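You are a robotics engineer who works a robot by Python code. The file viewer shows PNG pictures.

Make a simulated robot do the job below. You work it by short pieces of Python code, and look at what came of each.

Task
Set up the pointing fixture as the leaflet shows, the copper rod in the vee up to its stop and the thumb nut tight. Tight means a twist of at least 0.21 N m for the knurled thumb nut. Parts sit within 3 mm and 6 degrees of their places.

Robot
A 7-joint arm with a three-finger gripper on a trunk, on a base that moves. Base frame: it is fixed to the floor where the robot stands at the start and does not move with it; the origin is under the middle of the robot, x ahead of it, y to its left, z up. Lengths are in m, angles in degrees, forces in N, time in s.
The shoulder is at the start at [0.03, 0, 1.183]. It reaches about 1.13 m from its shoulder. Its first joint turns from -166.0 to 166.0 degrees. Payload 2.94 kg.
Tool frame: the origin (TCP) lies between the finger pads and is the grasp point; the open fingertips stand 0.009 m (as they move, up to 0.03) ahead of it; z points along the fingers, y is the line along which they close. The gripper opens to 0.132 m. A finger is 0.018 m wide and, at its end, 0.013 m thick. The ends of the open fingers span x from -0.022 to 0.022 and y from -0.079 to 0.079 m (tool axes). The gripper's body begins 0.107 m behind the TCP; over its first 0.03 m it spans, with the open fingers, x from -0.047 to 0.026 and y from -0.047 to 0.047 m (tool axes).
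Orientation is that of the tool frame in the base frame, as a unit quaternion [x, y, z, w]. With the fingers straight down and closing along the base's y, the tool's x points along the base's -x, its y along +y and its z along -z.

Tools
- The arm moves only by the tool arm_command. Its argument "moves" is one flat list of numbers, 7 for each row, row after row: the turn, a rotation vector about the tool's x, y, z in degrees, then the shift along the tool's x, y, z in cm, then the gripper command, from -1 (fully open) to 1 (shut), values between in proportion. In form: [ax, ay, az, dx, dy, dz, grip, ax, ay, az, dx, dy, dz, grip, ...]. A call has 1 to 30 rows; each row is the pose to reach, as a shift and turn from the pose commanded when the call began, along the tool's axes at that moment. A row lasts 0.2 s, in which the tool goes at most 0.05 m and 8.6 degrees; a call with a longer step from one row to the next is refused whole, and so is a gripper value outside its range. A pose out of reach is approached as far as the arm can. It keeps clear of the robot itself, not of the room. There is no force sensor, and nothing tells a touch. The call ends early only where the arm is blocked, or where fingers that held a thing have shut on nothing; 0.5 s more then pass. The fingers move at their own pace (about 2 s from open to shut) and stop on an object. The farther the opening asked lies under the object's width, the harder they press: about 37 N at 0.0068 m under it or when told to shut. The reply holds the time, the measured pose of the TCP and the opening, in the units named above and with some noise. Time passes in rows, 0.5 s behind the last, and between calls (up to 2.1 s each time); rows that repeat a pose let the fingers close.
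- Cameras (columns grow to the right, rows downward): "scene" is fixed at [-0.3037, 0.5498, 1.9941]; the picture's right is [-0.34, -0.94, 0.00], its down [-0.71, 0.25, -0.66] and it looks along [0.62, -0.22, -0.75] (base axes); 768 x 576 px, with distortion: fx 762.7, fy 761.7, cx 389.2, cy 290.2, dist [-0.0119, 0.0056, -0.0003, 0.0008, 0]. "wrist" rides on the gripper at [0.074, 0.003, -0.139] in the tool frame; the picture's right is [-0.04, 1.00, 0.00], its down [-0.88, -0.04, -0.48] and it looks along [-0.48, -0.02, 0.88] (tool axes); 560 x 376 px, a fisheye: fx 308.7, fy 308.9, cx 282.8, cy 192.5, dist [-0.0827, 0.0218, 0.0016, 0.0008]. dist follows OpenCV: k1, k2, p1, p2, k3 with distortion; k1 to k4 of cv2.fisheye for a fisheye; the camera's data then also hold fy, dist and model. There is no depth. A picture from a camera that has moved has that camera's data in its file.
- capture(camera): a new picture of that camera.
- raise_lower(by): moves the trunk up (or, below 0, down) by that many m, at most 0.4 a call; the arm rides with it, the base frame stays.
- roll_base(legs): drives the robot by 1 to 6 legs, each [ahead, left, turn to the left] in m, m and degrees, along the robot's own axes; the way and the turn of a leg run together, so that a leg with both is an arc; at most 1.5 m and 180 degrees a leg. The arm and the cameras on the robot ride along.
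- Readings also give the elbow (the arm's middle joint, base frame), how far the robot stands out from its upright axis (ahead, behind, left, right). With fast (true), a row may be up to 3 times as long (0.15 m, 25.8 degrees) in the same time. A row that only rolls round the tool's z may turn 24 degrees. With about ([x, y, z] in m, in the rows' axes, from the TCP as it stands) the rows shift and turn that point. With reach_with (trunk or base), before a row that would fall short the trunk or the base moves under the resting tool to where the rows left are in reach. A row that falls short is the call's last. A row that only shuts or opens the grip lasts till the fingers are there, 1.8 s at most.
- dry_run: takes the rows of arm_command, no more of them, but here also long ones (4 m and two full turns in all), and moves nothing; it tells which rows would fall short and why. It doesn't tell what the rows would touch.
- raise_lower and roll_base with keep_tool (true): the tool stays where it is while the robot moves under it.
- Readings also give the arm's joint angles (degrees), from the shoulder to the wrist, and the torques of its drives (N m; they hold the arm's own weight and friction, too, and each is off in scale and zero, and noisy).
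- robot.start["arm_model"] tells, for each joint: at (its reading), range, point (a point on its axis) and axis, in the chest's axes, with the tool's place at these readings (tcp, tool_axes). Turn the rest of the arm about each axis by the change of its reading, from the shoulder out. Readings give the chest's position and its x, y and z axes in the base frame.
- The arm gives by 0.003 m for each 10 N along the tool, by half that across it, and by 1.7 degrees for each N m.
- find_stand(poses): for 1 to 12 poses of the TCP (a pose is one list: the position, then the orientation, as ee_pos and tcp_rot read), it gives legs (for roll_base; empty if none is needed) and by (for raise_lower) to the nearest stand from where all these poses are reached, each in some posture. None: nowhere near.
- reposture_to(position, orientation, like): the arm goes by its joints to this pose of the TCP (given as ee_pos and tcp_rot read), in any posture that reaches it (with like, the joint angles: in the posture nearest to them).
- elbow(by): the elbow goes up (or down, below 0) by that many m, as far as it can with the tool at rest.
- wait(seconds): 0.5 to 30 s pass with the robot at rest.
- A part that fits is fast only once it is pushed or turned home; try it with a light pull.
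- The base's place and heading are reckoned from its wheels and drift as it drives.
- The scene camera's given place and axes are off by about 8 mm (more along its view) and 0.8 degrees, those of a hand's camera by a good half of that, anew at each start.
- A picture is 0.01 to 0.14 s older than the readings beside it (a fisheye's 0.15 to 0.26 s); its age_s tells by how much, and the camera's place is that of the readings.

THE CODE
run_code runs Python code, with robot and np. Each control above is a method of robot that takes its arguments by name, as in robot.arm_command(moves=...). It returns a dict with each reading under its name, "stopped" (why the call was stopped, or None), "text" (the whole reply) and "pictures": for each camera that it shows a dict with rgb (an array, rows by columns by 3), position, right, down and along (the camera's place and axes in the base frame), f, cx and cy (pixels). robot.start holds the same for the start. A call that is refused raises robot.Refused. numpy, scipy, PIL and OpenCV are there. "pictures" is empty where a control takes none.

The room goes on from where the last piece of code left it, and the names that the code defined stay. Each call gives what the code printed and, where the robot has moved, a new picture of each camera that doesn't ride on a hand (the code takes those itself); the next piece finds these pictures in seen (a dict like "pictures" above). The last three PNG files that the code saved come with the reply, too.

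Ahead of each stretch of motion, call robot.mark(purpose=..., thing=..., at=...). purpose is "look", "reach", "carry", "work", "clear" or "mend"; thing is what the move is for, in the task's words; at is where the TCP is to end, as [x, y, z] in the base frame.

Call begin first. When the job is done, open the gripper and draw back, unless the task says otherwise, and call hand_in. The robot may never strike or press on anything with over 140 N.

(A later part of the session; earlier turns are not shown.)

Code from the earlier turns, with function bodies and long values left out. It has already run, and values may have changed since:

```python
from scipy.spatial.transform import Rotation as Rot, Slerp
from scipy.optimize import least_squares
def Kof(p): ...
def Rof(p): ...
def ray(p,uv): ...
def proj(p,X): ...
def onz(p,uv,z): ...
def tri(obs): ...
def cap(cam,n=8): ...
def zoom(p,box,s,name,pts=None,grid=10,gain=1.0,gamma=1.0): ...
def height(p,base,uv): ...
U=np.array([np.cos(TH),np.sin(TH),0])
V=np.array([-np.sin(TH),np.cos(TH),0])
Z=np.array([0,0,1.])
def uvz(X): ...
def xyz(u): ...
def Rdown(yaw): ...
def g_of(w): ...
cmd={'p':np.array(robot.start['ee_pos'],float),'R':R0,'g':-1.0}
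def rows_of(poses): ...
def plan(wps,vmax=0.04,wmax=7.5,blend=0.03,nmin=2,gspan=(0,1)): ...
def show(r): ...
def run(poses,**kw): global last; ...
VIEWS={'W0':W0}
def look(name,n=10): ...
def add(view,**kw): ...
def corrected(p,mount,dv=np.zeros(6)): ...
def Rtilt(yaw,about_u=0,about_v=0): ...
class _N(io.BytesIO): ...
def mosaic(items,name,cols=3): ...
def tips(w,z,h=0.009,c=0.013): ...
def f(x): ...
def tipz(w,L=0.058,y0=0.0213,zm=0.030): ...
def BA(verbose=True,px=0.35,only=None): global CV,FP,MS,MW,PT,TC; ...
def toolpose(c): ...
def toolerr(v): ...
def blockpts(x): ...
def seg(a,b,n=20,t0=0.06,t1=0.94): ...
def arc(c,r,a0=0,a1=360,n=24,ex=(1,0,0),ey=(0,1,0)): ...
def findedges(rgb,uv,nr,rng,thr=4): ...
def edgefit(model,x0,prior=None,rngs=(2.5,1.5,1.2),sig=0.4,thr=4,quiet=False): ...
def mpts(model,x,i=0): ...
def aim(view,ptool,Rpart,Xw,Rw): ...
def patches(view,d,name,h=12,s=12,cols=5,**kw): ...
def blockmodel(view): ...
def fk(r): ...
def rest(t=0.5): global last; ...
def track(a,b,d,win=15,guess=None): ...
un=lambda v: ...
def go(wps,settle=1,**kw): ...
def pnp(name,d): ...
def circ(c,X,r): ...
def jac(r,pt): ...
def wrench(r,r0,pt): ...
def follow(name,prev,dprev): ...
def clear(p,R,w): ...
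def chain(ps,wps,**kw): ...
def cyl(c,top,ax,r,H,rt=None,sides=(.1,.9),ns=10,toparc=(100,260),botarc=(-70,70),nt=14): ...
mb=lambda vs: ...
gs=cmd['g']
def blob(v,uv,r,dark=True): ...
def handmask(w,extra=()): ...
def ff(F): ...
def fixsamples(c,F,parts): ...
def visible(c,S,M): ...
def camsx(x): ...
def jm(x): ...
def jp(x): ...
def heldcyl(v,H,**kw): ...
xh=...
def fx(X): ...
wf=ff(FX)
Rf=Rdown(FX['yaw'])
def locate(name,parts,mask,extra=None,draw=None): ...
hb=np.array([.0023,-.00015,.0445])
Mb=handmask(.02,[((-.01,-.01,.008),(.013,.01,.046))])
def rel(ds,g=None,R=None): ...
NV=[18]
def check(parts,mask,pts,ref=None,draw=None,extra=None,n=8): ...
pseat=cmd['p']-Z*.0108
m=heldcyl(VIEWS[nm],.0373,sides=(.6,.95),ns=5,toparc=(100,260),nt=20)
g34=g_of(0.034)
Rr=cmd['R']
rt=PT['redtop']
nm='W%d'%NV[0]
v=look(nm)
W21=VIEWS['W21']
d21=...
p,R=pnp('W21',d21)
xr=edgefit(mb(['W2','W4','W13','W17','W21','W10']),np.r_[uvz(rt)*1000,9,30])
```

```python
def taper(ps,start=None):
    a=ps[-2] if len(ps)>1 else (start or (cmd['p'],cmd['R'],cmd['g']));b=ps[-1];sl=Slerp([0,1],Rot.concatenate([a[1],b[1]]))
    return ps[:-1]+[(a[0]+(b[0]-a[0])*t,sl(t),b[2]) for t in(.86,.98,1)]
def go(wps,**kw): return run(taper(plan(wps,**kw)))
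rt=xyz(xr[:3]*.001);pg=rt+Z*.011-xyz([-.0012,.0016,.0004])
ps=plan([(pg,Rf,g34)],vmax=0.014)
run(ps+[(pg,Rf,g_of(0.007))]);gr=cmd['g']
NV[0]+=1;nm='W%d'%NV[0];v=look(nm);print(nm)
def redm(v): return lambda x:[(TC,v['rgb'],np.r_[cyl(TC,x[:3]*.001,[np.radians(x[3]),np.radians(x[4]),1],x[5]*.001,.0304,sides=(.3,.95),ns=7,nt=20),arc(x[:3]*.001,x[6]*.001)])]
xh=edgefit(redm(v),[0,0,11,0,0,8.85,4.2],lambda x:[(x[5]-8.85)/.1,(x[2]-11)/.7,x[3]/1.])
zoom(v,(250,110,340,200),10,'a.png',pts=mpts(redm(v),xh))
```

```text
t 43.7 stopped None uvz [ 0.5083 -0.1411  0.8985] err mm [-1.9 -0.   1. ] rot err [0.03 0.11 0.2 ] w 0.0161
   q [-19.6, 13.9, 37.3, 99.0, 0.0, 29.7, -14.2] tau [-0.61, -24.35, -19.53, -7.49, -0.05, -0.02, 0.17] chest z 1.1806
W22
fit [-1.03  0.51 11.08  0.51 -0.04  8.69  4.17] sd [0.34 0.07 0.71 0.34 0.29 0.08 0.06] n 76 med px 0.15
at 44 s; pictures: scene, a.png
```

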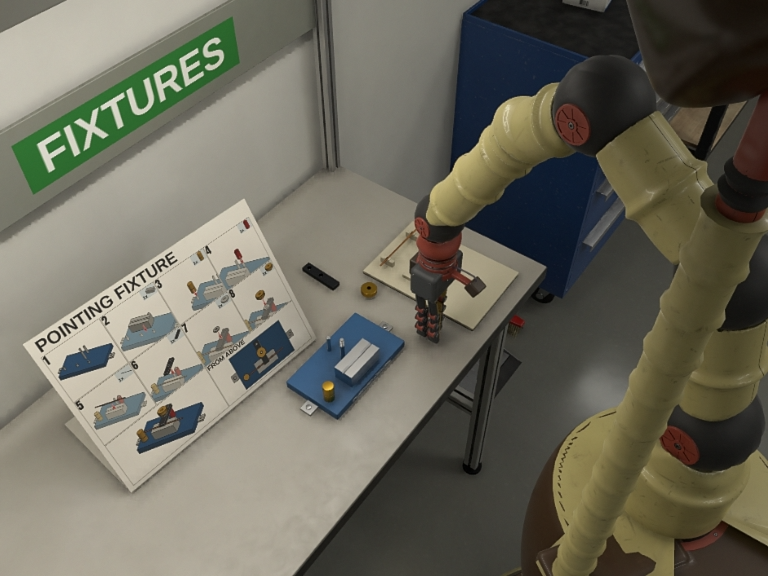

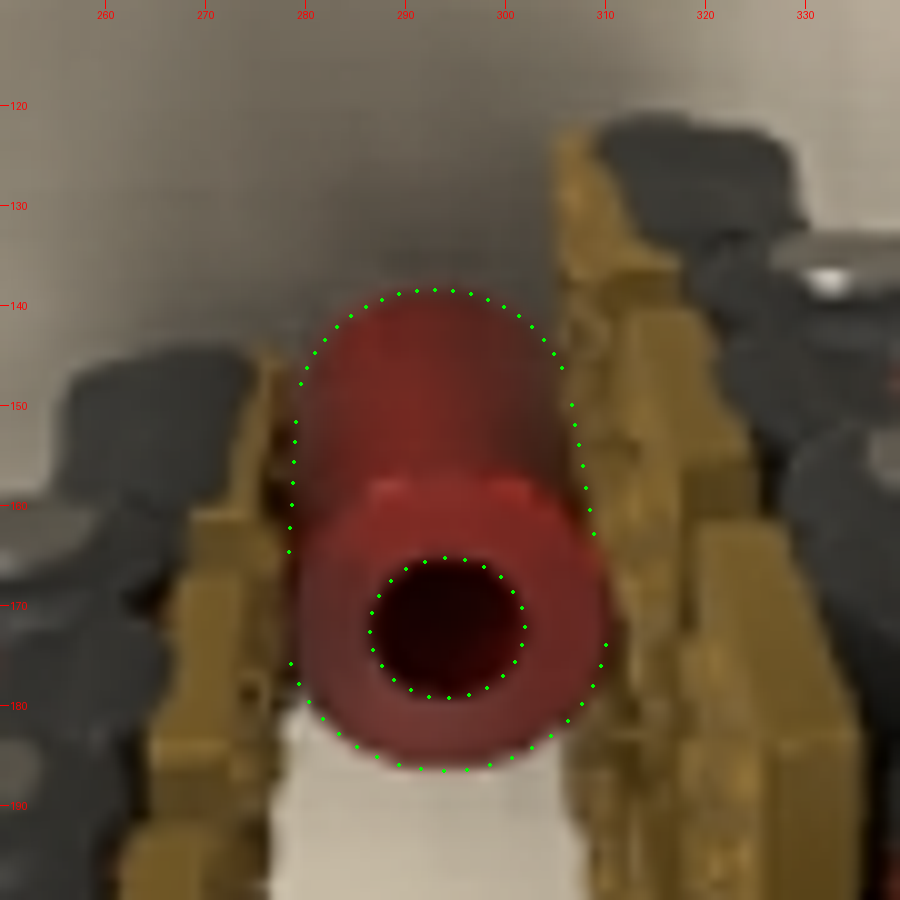

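```python
W22=VIEWS['W22'];Mr=handmask(.017,[((-.01,-.009,.011),(.009,.009,.042))])
p,R=locate('W22','pb',Mr);print('top in tool before grip',R.inv().apply(rt-p))
hr=np.array([-.0008,.0005,.0415])
robot.mark(purpose='carry',thing='red sleeve',at=wf(66,0,41.5).tolist())
ph=wf(66,0,45)-Rf.apply(hr)-xyz([-.001,.0012,.0004])
go([(cmd['p']+xyz([.005,.005,.06]),Rf,gr),(ph+xyz([0,-.02,.025]),Rf,gr),(ph,Rf,gr)],vmax=0.033,blend=0.03)
nm,p,R=check('pbt',Mr,[hr],draw='a.png',n=12)
xh=edgefit(redm(VIEWS[nm]),xh,lambda x:[(x[5]-8.85)/.1,(x[2]-11)/.7,x[3]/1.])
zoom(VIEWS[nm],(250,80,340,200),10,'b.png',pts=mpts(redm(VIEWS[nm]),xh))
```

```text
fit [-0. -0. -0.  0.  0.  0.] sd [0.29 0.5  0.41 0.69 0.87 0.81] n 76 med px 0.1
W22 true-cmd mm [-1.18  1.86  0.55] deg [-0.01  0.34  0.05]
top in tool before grip [-0.     -0.0003  0.0111]
t 46.4 stopped None uvz [0.6351 0.011  0.9614] err mm [-1.8  1.3  1.6] rot err [ 0.11 -0.03  0.2 ] w 0.0161
   q [-36.6, 22.2, 28.8, 84.2, 0.1, 44.5, 2.7] tau [-0.41, -28.34, -22.2, -11.03, 0.07, -0.08, 0.09] chest z 1.1829
fit [ 0.13  0.28  1.09 -0.61 -0.02 -0.22] sd [0.16 0.18 0.08 0.68 0.65 0.43] n 155 med px 0.18
W23 true-cmd mm [-0.5   2.98  2.13] deg [0.01 0.31 0.17]
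  point [66.26  1.79 46.72]
fit [-1.11  0.51 11.09  0.7  -0.11  8.65  4.2 ] sd [0.35 0.07 0.71 0.35 0.26 0.08 0.06] n 71 med px 0.12
at 46 s; pictures: scene, a.png, b.png
```

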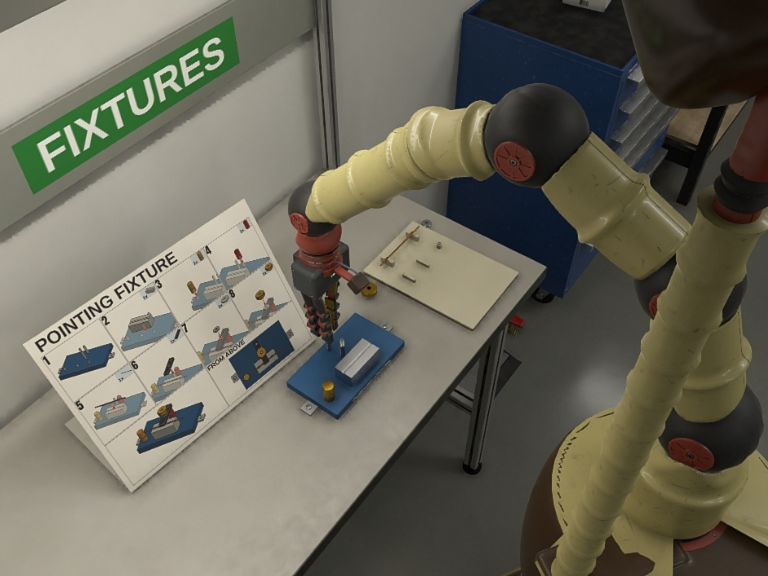

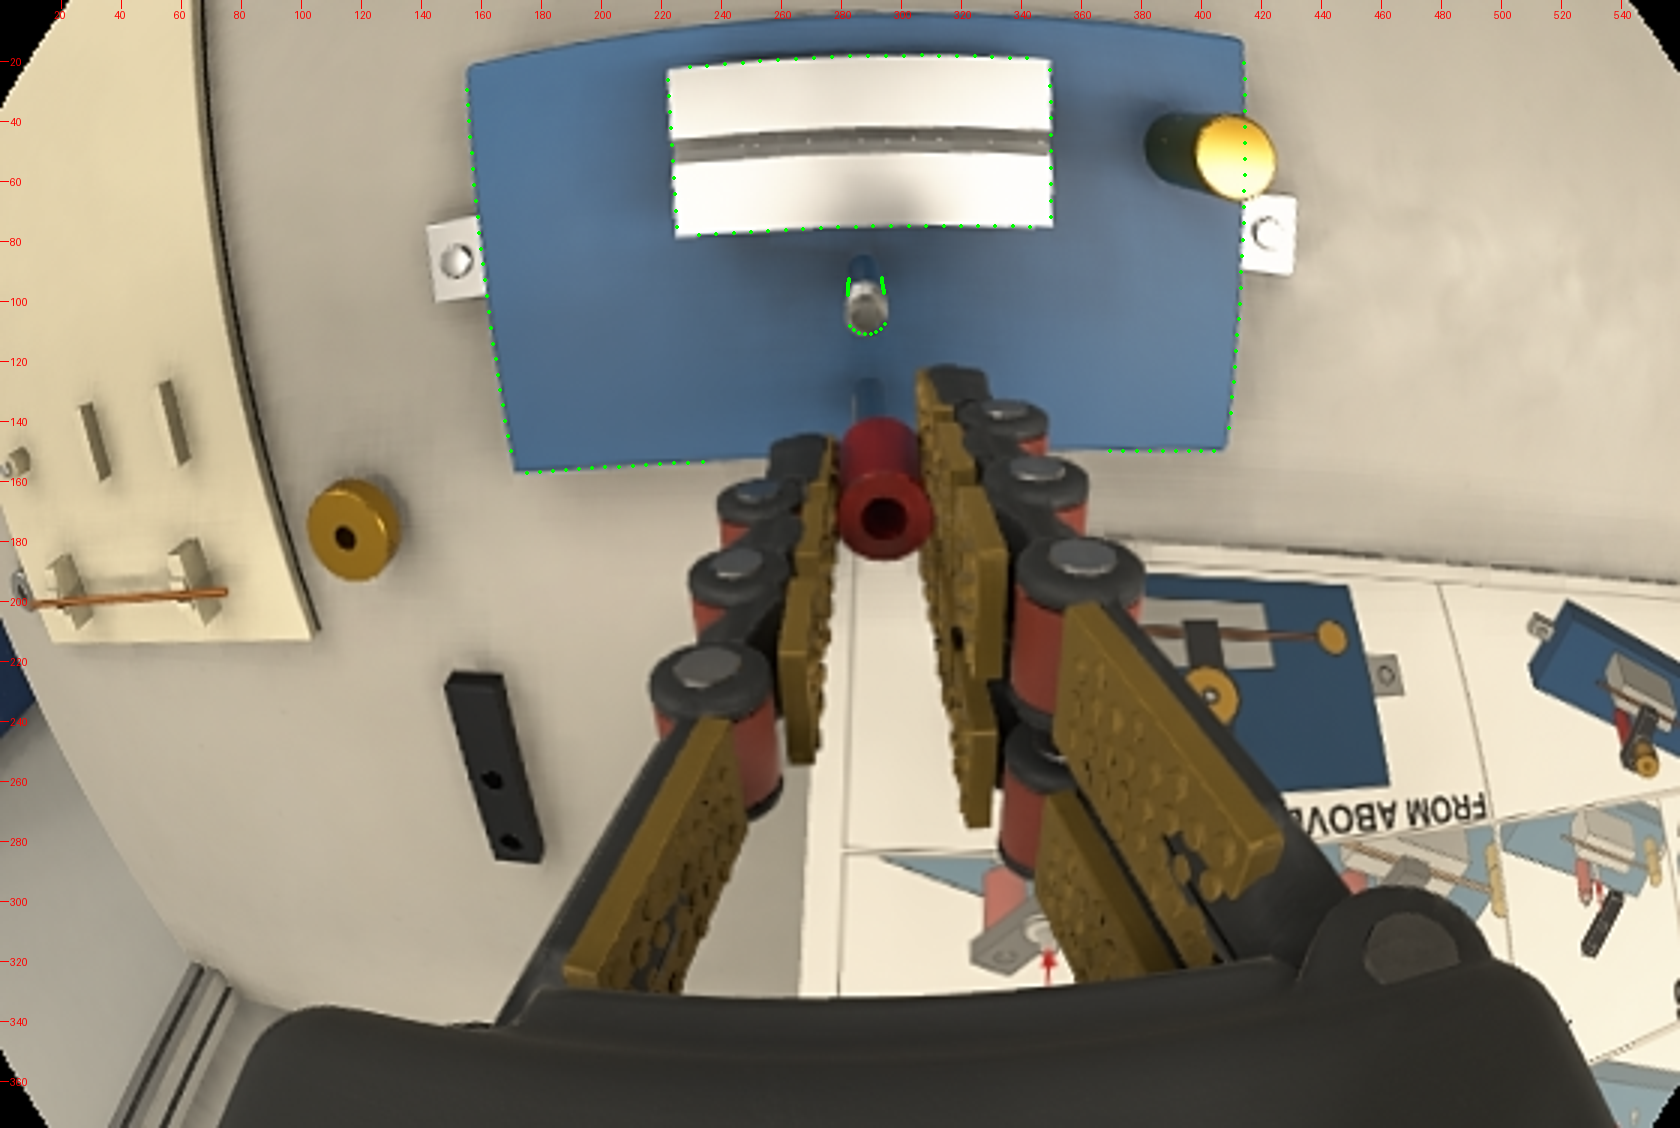

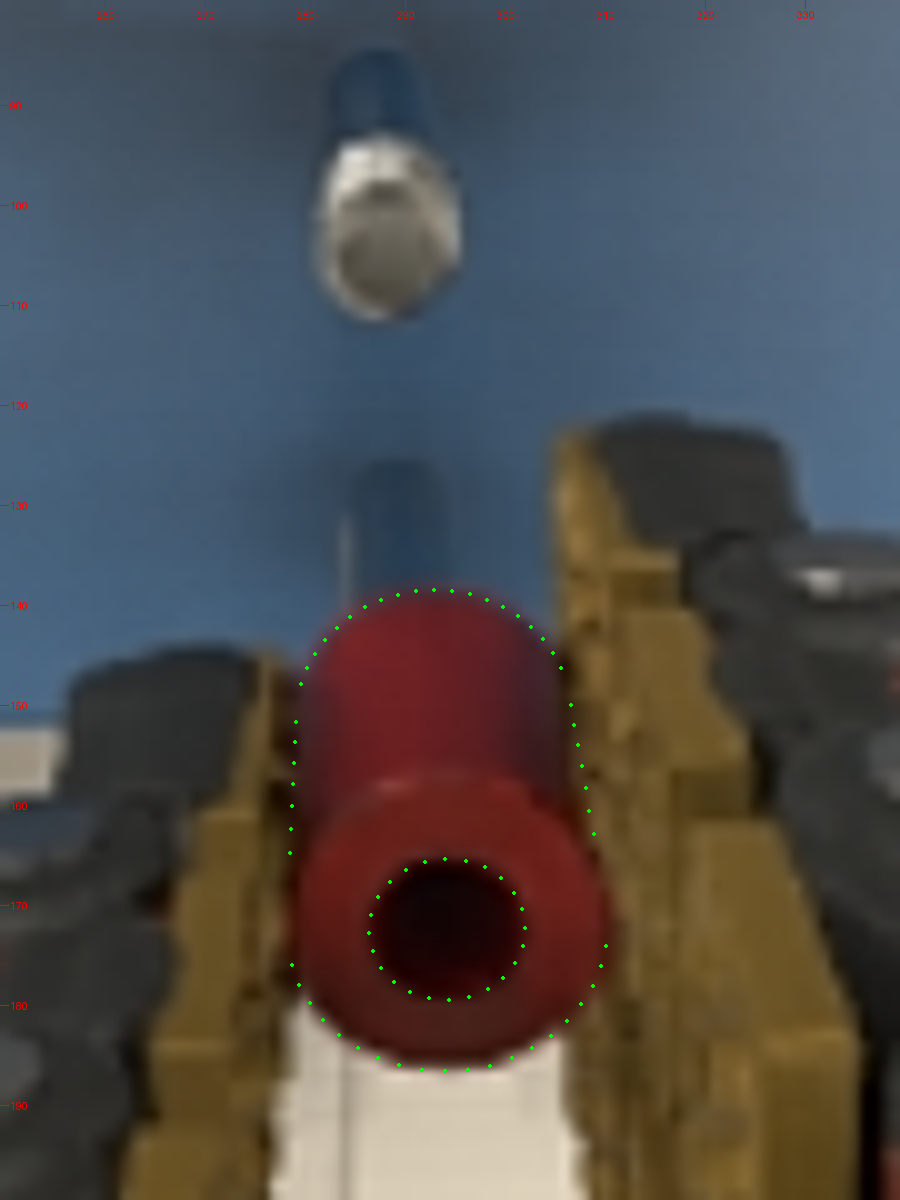

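```python
_edgefit=edgefit
def edgefit(model,x0,*a,**k):
    x0=np.array(x0,float)
    if np.linalg.norm(x0)<.1: x0=x0+.2
    return _edgefit(model,x0,*a,**k)
p,R=locate('W22','pb',Mr);print('top in tool before grip',R.inv().apply(rt-p))
rel([(-.1,-1.2,-1.5),(-.25,-2,-3.5),(-.25,-2.1,-4.5),(-.25,-2.1,-4.7)])
nm,p,R=check('pbt',Mr,[hr],n=12)
```

```text
fit [ 0.31 -0.22 -0.33  1.05  0.25  0.68] sd [0.26 0.31 0.47 0.87 0.84 0.98] n 76 med px 0.1
W22 true-cmd mm [-0.89  1.65  0.1 ] deg [0.09 0.31 0.12]
top in tool before grip [ 0.0003 -0.0001  0.0107]
t 47.4 stopped None uvz [0.6358 0.0098 0.9559] err mm [-0.9  2.2  0.8] rot err [0.03 0.11 0.2 ] w 0.0161
   q [-36.3, 22.6, 29.1, 84.2, 0.1, 44.0, 2.5] tau [0.49, -28.79, -22.36, -10.36, 0.05, -0.08, 0.04] chest z 1.1829
fit [ 0.25  0.27  1.02 -0.67 -0.01  0.45] sd [0.16 0.18 0.08 0.69 0.64 0.43] n 151 med px 0.17
W24 true-cmd mm [-1.46  3.25  0.82] deg [-0.01  0.31  0.14]
  point [65.05 -0.06 40.72]
at 47 s; pictures: scene
```

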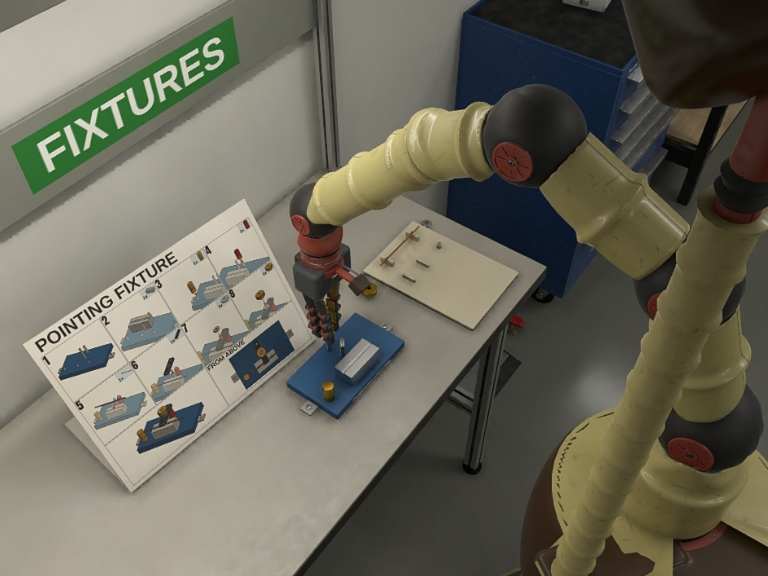

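```python
rel([(.7,0,-.3),(.95,0,-1),(.95,0,-2.2),(.95,0,-3.6),(.95,0,-4.8),(.95,0,-5.2)])
nm,p,R=check('pbt',Mr,[hr],'W24')
```

```text
t 48.7 stopped None uvz [0.6349 0.0098 0.9535] err mm [-2.7  2.2  3.6] rot err [0.32 0.26 0.09] w 0.0161
   q [-36.2, 23.1, 29.0, 83.8, 0.5, 44.1, 2.0] tau [1.42, -26.27, -20.62, -10.22, -0.64, -0.6, 0.1] chest z 1.1819
fit [-0.07  0.5   0.81  0.1  -0.3   0.93] sd [0.17 0.16 0.09 0.59 0.7  0.47] n 146 med px 0.19
W25 true-cmd mm [-1.24  2.42  3.41] deg [0.25 0.38 0.13]
  point [66.17 -0.7  38.1 ]
F uvz [-2.3  2.2  4.7] M [ 0.26 -0.13  0.04]
at 49 s; pictures: scene
```

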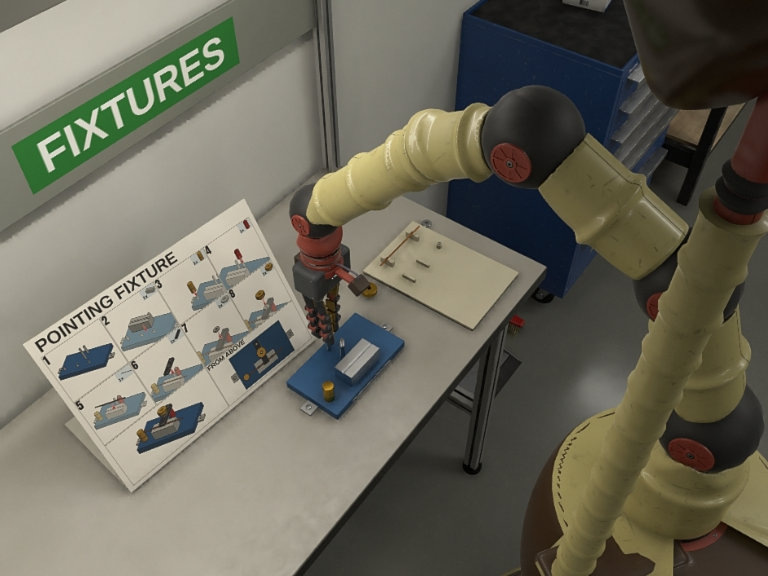

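```python
rel([(-.2,.6,.3),(-.4,1.1,.3),(-.6,1.4,.3),(-.6,1.45,.2)])
nm,p,R=check('pbt',Mr,[hr],'W24')
```

```text
t 49.8 stopped None uvz [0.6356 0.0107 0.9514] err mm [-1.5  1.7  1.3] rot err [-0.08  0.14  0.2 ] w 0.0161
   q [-36.4, 23.0, 29.2, 84.0, 0.1, 43.7, 2.6] tau [-0.53, -29.7, -21.7, -9.74, -0.08, 0.01, 0.13] chest z 1.1809
fit [-0.86  0.09  0.79  0.16  0.99  0.66] sd [0.21 0.15 0.09 0.61 0.88 0.49] n 146 med px 0.16
W26 true-cmd mm [-1.04  1.63  1.01] deg [0.02 0.29 0.13]
  point [65.84 -0.2  35.91]
F uvz [ 1.3 -0.5 -0. ] M [0.35 0.28 0.07]
at 50 s; pictures: scene
```

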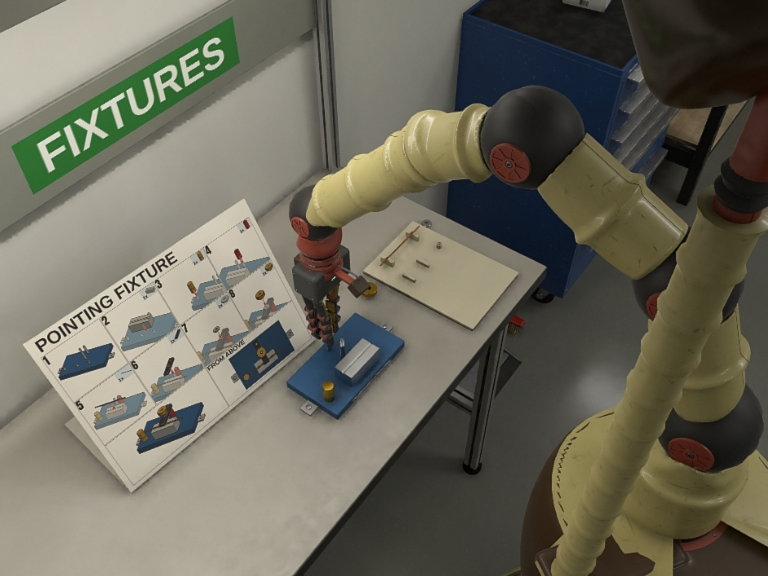

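```python
robot.mark(purpose='work',thing='red sleeve',at=(cmd['p']-Z*.036).tolist())
piv=wf(66,0,37);ps=[]
for dz,a,du in [(2,.15,0),(6,.3,0),(12,.45,0),(19,.5,0),(26,.5,0),(31,.5,0),(35,.5,0),(38,.5,-.2),(41,.5,-.5)]:
    Q=Rot.from_rotvec(-a*V,degrees=True);ps.append((piv+Q.apply(cmd['p']-piv)-Z*dz*.001+U*du*.001,Q*cmd['R'],gr))
pseat=ps[6][0]-Z*.0008
run(ps)
nm,p,R=check('pbt',Mr,[hr],'W24',draw='a.png')
```

```text
t 51.8 stopped None uvz [0.635  0.009  0.9175] err mm [-1.2 -0.1  8.4] rot err [-0.14  0.06  0.2 ] w 0.0161
   q [-36.6, 25.4, 30.8, 83.4, -0.2, 39.8, 3.0] tau [-0.81, -22.73, -17.05, -7.63, 0.08, -0.81, 0.11] chest z 1.1819
fit [-0.94  0.88  1.2  -0.14  1.   -0.01] sd [0.14 0.11 0.07 0.51 0.72 0.39] n 150 med px 0.19
W27 true-cmd mm [-0.2   2.11  7.3 ] deg [-0.15  0.28  0.15]
  point [66.21  0.15  1.21]
F uvz [-1.6 -1.2 12.2] M [0.3  0.27 0.06]
at 52 s; pictures: scene, a.png
```

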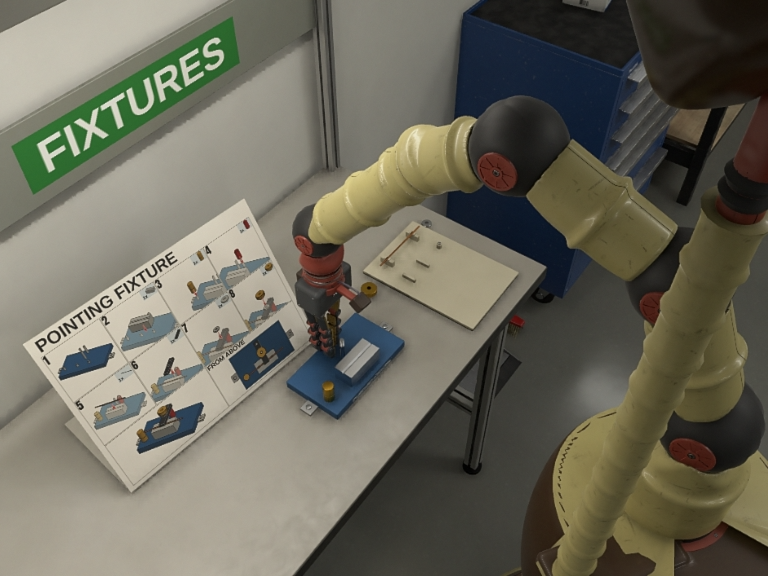

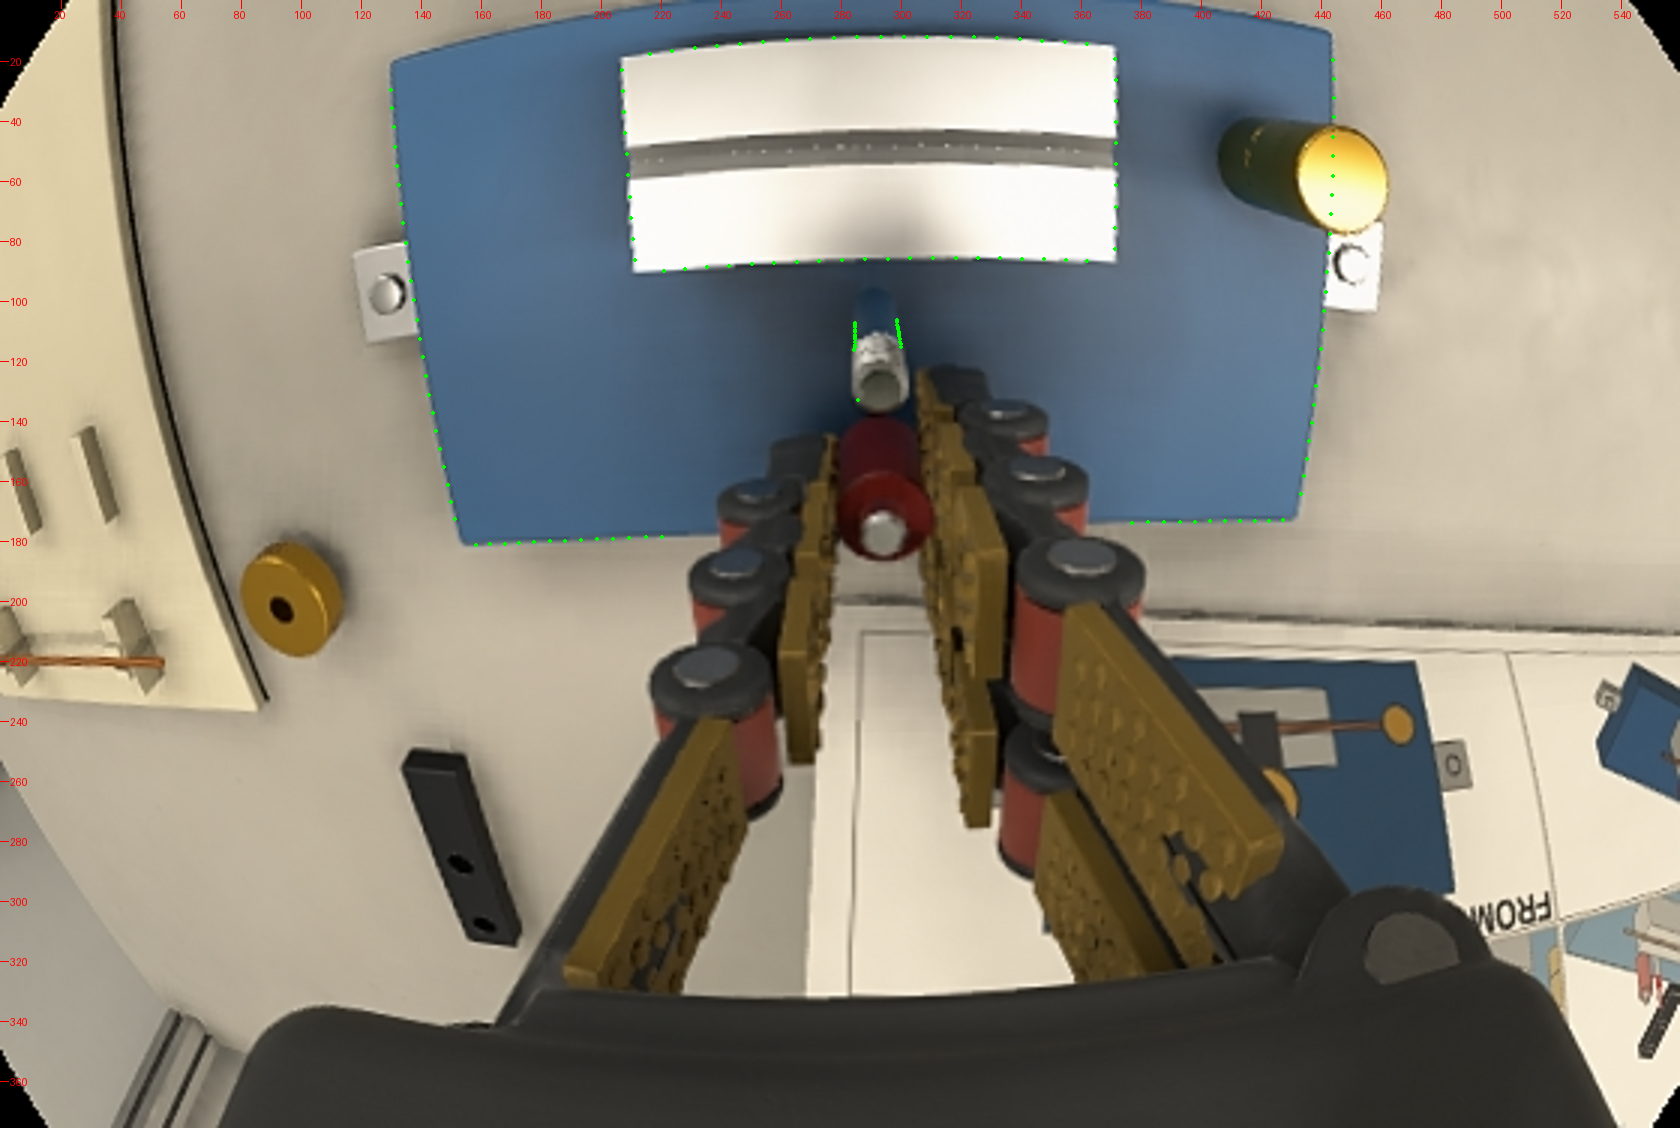

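```python
KN=[(.132,(84.3,253.3),(520.7,208.3)),(.1078,(116,236.7),(485,193.3)),(.102,(123,233.3),(476.7,191.3)),(.0955,(132,231),(467.3,189.3)),(.0802,(152,226),(445.5,185.3)),(.0376,(206.3,220.7),(390.7,182.7)),(.0338,(211.7,220.7),(385.5,183)),(.0196,(231,221.7),(366,184.7)),(.0161,(235.3,222),(361,185.3))]
def fkn(x): return np.concatenate([np.r_[proj(TC,[x[3]*.001,-(w/2+x[5]*.001),tipz(w,*x[:3]*.001)])-a,proj(TC,[x[4]*.001,(w/2+x[5]*.001),tipz(w,*x[:3]*.001)])-b] for w,a,b in KN])
s=least_squares(fkn,[60,20,-45,10,23,10]);print(s.x,np.abs(s.fun).max());print([round(1000*tipz(w,s.x[0]*.001,s.x[1]*.001),2) for w in(.132,.022,.013,.003)])
FPk=(s.x[0]*.001,s.x[1]*.001,.030)
robot.mark(purpose='clear',thing='red sleeve',at=(pseat+Z*.05).tolist())
Rr=cmd['R'];g28=g_of(0.028);pseat=pseat+Z*.001
run([(pseat-Z*.003,Rr,gr),(pseat,Rr,gr),(pseat,Rr,g28)])
rc=(PT['rodend']+PT['rodend2'])/2;rd=un(PT['rodend2']-PT['rodend']);yr=np.degrees(np.arctan2(rd[1],rd[0]))-180;print(uvz(rc),yr,np.linalg.norm(PT['rodend2']-PT['rodend']))
Rrod=Rdown(yr)
robot.mark(purpose='reach',thing='copper rod',at=(rc+Z*.025).tolist())
ps=taper(plan([(pseat+Z*.065,Rr,g28),(rc+xyz([-.008,.045,.10]),Rdown(yr+8),g28),(rc+xyz([.001,-.002,.052]),Rrod,g28)],vmax=0.035,blend=0.022,wmax=8))
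print(min(clear(p,R,.03).min() for p,R,g in ps),len(ps))
run(ps)
NV[0]+=1;nm='W%d'%NV[0];v=look(nm);print(nm)
zoom(v,(0,0,560,376),3,'a.png',grid=20,pts=proj(corrected(v,MW),list(PT.values())))
```

```text
[ 61.5653  19.5824 -49.7099   9.6682  22.9052  13.6589] 3.8755128227522135
[np.float64(8.88), np.float64(29.4), np.float64(28.59), np.float64(27.28)]
t 53.2 stopped None uvz [0.6361 0.0098 0.9151] err mm [-0.6  0.7 -0.2] rot err [-0.14  0.42  0.2 ] w 0.0281
   q [-36.6, 25.2, 30.8, 83.6, -0.2, 39.9, 3.0] tau [-0.21, -29.53, -22.05, -10.03, 0.01, -0.03, 0.06] chest z 1.1811
[ 0.6843 -0.2809  0.8807] -55.64802661428331 0.14098993365323353
36.0 19
t 57.1 stopped None uvz [ 0.683  -0.2814  0.9324] err mm [-2.3  1.5 -0.3] rot err [0.1  0.05 0.11] w 0.0281
   q [-11.9, 37.9, 23.3, 67.1, 0.2, 51.4, 67.4] tau [-0.97, -34.69, -24.28, -11.69, -0.07, 0.04, 0.13] chest z 1.1822
W28
at 57 s; pictures: scene, a.png
```

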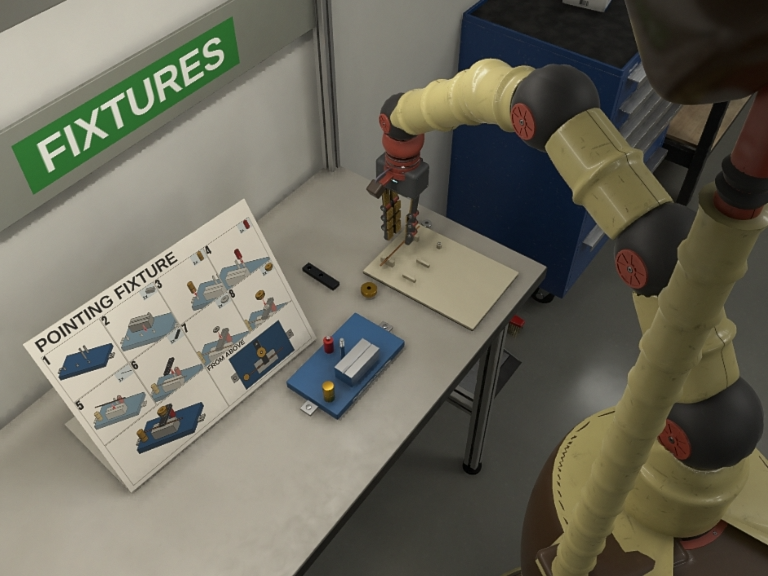

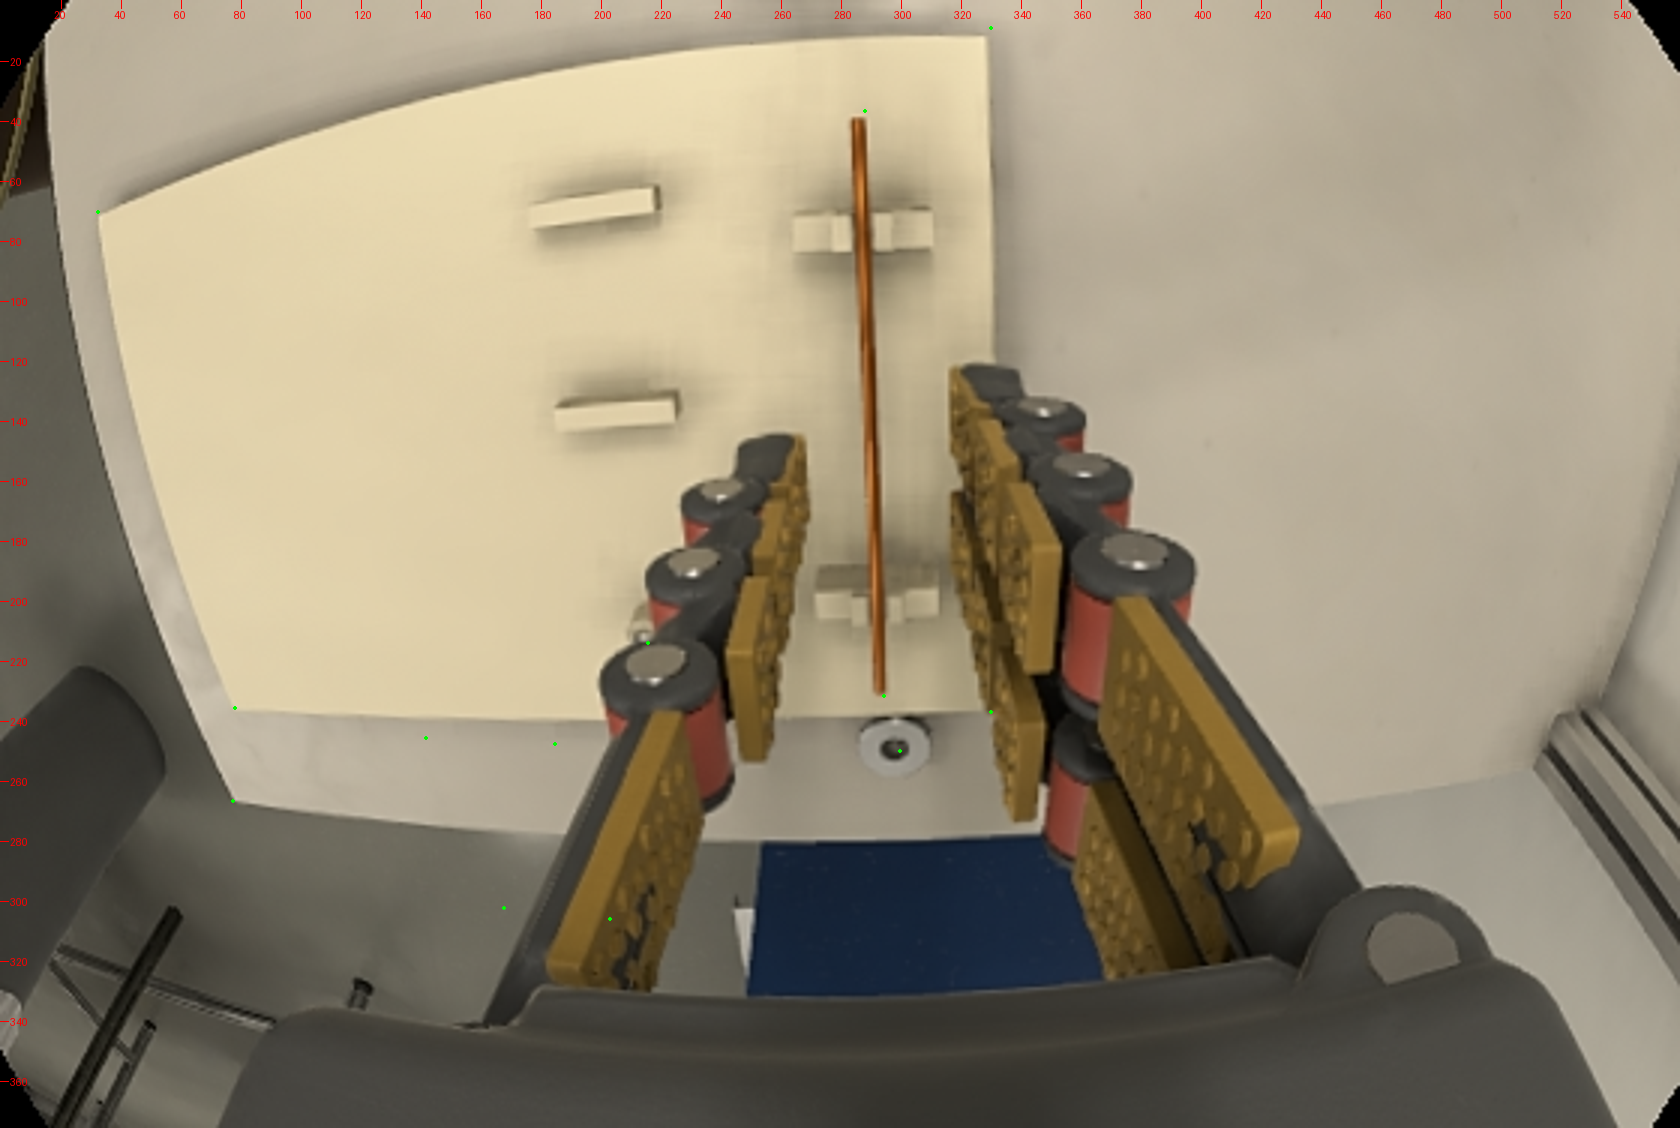

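```python
W28=VIEWS['W28']
d28=dict(rodend2=(285.6,38.8),rodend=(293,230.2),tray_far_l=(328.3,11.6),tray_near_l=(32.4,71),tray_near_r=(77.8,236.2),tablecorner=(77.6,266.6),washer=(297.8,249.2))
patches(W28,d28,'a.png',cols=4)
add('W28',**d28);add('W21',**{**d21,'washer':(96,293.8),'tray_near_l':(205.7,67.2),'rodend2':(223.4,316.6),'tray_far_l':(247.8,322.5)})
CVold=dict(CV);PTold=dict(PT);MWold=MW.copy();TCold=TC;MSold=MS.copy()
BA(only=list(d28)+['studtop','stoptop','heeltop']);toolerr('W28')
p,R=toolpose(CV['W28'])
for k in('rodend','rodend2'): print(k,R.inv().apply(PT[k]-p))
```

```text
['rodend2', 'rodend', 'tray_far_l', 'tray_near_l', 'tray_near_r', 'tablecorner', 'washer']
rms px 0.21780168971683894 MW [-4.4371  4.3367  1.6253] [-0.2857 -0.383  -0.1998] sd [0.2557 0.3571 0.4505] [0.0994 0.0764 0.0397] 
MS [-2.1873 -0.2418 -9.2201] [-0.0581  0.3641  0.1882] FP [0.0618 0.0192 0.0302] -0.0002649540488268615
W0 [-0.4  0.2  0.5] [ 0.05 -0.02 -0.03]
W1 [ 1.6  0.2 -1. ] [-0.1  -0.16 -0.04]
W2 [ 1.4 -0.5 -1.5] [-0.12  0.01 -0.11]
W3 [-0.6 -0.2 -0.9] [0.03 0.11 0.  ]
W4 [-1.1  0.1  0.8] [-0.09 -0.12  0.06]
W6 [-1.1 -0.3 -0.4] [ 0.05 -0.    0.02]
W10 [-0.6 -0.6  0.2] [ 0.01 -0.04  0.03]
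W13 [ 1.1  1.3 -0.5] [0.11 0.04 0.04]
W14 [ 0.  -1.   0.4] [-0.06 -0.02 -0.04]
W15 [-0.8 -1.2 -0. ] [-0.05  0.04 -0.05]
W17 [ 1.3 -0.2 -0.7] [-0.04  0.02  0.05]
W21 [-0.4  2.3  3.2] [0.1  0.12 0.1 ]
W28 [0.2 0.8 1.4] [ 0.06 -0.08 -0.05]
tablecorner [ 0.4192 -0.4277  0.8551] [0.6 0.6 1. ] {'S0': (-0.2, -0.0), 'W0': (0.0, 0.1), 'W28': (0.1, -0.0), 'W21': (-0.1, -0.2)}
tray_near_r [ 0.4552 -0.3728  0.8632] [0.5 0.5 0.9] {'S0': (-0.3, -0.2), 'W0': (0.4, -0.1), 'W1': (-0.4, -0.0), 'W4': (-0.1, -0.1), 'W28': (0.0, -0.4), 'W21': (-0.1, -0.1)}
tray_near_l [ 0.4534 -0.1934  0.8631] [0.4 0.4 0.8] {'S0': (0.1, 0.3), 'W0': (0.4, -0.9), 'W1': (0.0, 0.2), 'W4': (0.5, -0.0), 'W6': (0.1, 0.2), 'W13': (-0.1, 0.3), 'W10': (0.1, 0.2), 'W17': (-0.3, 0.1), 'W28': (-0.0, 0.0), 'W21': (-0.4, -0.5)}
washer [ 0.6888 -0.3868  0.8599] [0.6 0.4 0.8] {'S0': (0.1, 0.1), 'W0': (0.4, 0.7), 'W1': (0.0, -0.1), 'W2': (-0.0, -0.1), 'W3': (-0.0, -0.1), 'W4': (-0.2, 0.1), 'W6': (-0.0, 0.2), 'W13': (0.1, -0.1), 'W28': (0.1, 0.1), 'W21': (0.3, -0.2)}
rodend [ 0.6845 -0.3516  0.8801] [0.5 0.4 0.8] {'S0': (-0.1, 0.0), 'W0': (0.2, -0.2), 'W1': (-0.1, 0.2), 'W2': (0.1, -0.2), 'W3': (-0.0, -0.1), 'W4': (0.1, 0.3), 'W6': (0.1, -0.1), 'W13': (0.1, -0.0), 'W28': (-0.1, 0.6), 'W21': (0.3, -0.1)}
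rodend2 [ 0.6836 -0.211   0.8796] [0.4 0.4 0.7] {'W3': (-0.6, -0.3), 'W4': (-0.1, 0.2), 'S0': (-0.0, 0.1), 'W6': (-0.5, 0.1), 'W13': (0.0, -0.1), 'W10': (-0.6, 0.1), 'W14': (0.5, -0.1), 'W17': (-0.5, 0.0), 'W15': (0.0, -0.1), 'W28': (0.2, -0.2), 'W21': (0.2, 0.2)}
stoptop [0.5707 0.0924 0.8894] [0.5 0.6 1.1] {'W4': (0.1, -0.1), 'S0': (0.1, 0.0), 'W13': (-0.0, 0.2)}
studtop [0.6046 0.0114 0.9299] [0.5 0.4 0.8] {'S0': (-0.1, 0.1), 'W6': (-0.0, -0.0), 'W13': (-0.1, -0.3), 'W10': (-0.0, 0.1), 'W17': (0.0, 0.1)}
heeltop [0.6362 0.0113 0.912 ] [0.6 0.5 0.9] {'S0': (-0.2, -0.0), 'W6': (0.0, -0.0), 'W13': (0.0, -0.0), 'W17': (-0.1, -0.0)}
tray_far_l [ 0.7124 -0.1911  0.8647] [0.5 0.4 0.8] {'S0': (0.3, -0.3), 'W6': (0.4, 0.0), 'W10': (0.4, 0.1), 'W14': (-0.5, 0.3), 'W17': (-0.1, -0.4), 'W28': (-0.2, -0.1), 'W21': (0.0, -0.1)}
W28 true-cmd mm [-0.23  1.    0.59] deg [ 0.24 -0.12  0.06]
rodend [-0.07   -0.0011  0.0529]
rodend2 [ 0.0706 -0.001   0.0539]
at 57 s; pictures: a.png
```

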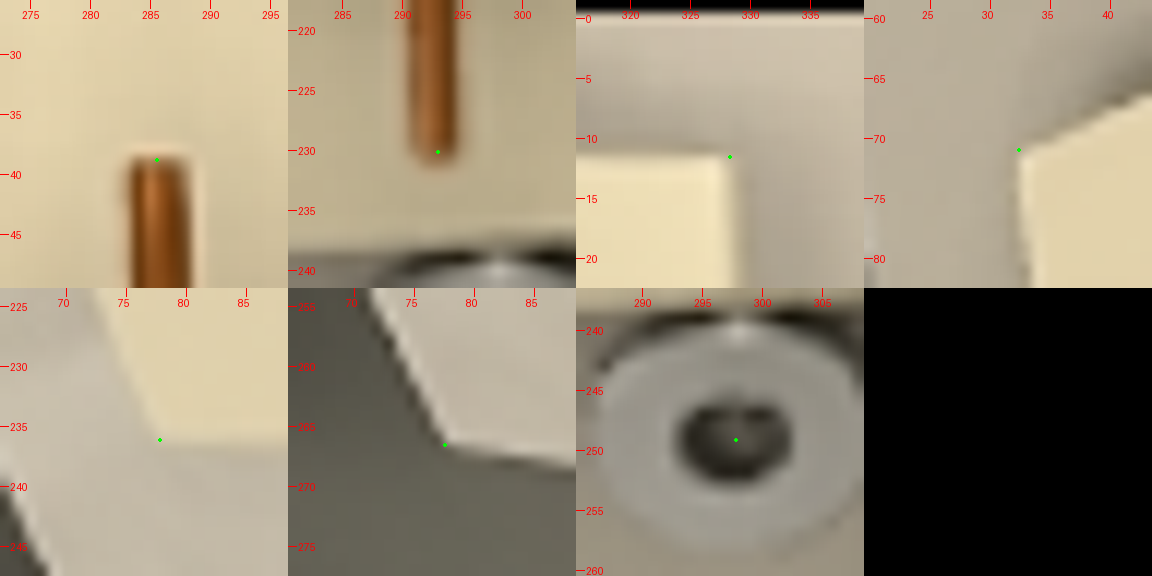

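```python
pg=cmd['p']+R.apply([.0003,-.0009,.0290]);g16=g_of(0.016)
ps=plan([(pg,Rrod,g16)],vmax=0.014)
run(ps+[(pg,Rrod,1.0)])
NV[0]+=1;nm='W%d'%NV[0];v=look(nm);print(nm)
zoom(v,(0,0,560,376),3,'a.png',grid=20,pts=proj(corrected(v,MW),list(PT.values())))
Sx=cap('scene',16);zoom(Sx,(360,200,440,280),12,'b.png',gain=1.3)
```

```text
t 59.5 stopped None uvz [ 0.6828 -0.2814  0.9032] err mm [-1.7  1.1 -0.5] rot err [0.09 0.31 0.11] w 0.0027
   q [-12.0, 39.9, 24.2, 66.5, 0.1, 49.3, 67.6] tau [-0.3, -35.29, -23.97, -10.88, -0.07, 0.09, 0.08] chest z 1.1822
W29
at 60 s; pictures: scene, a.png, b.png
```

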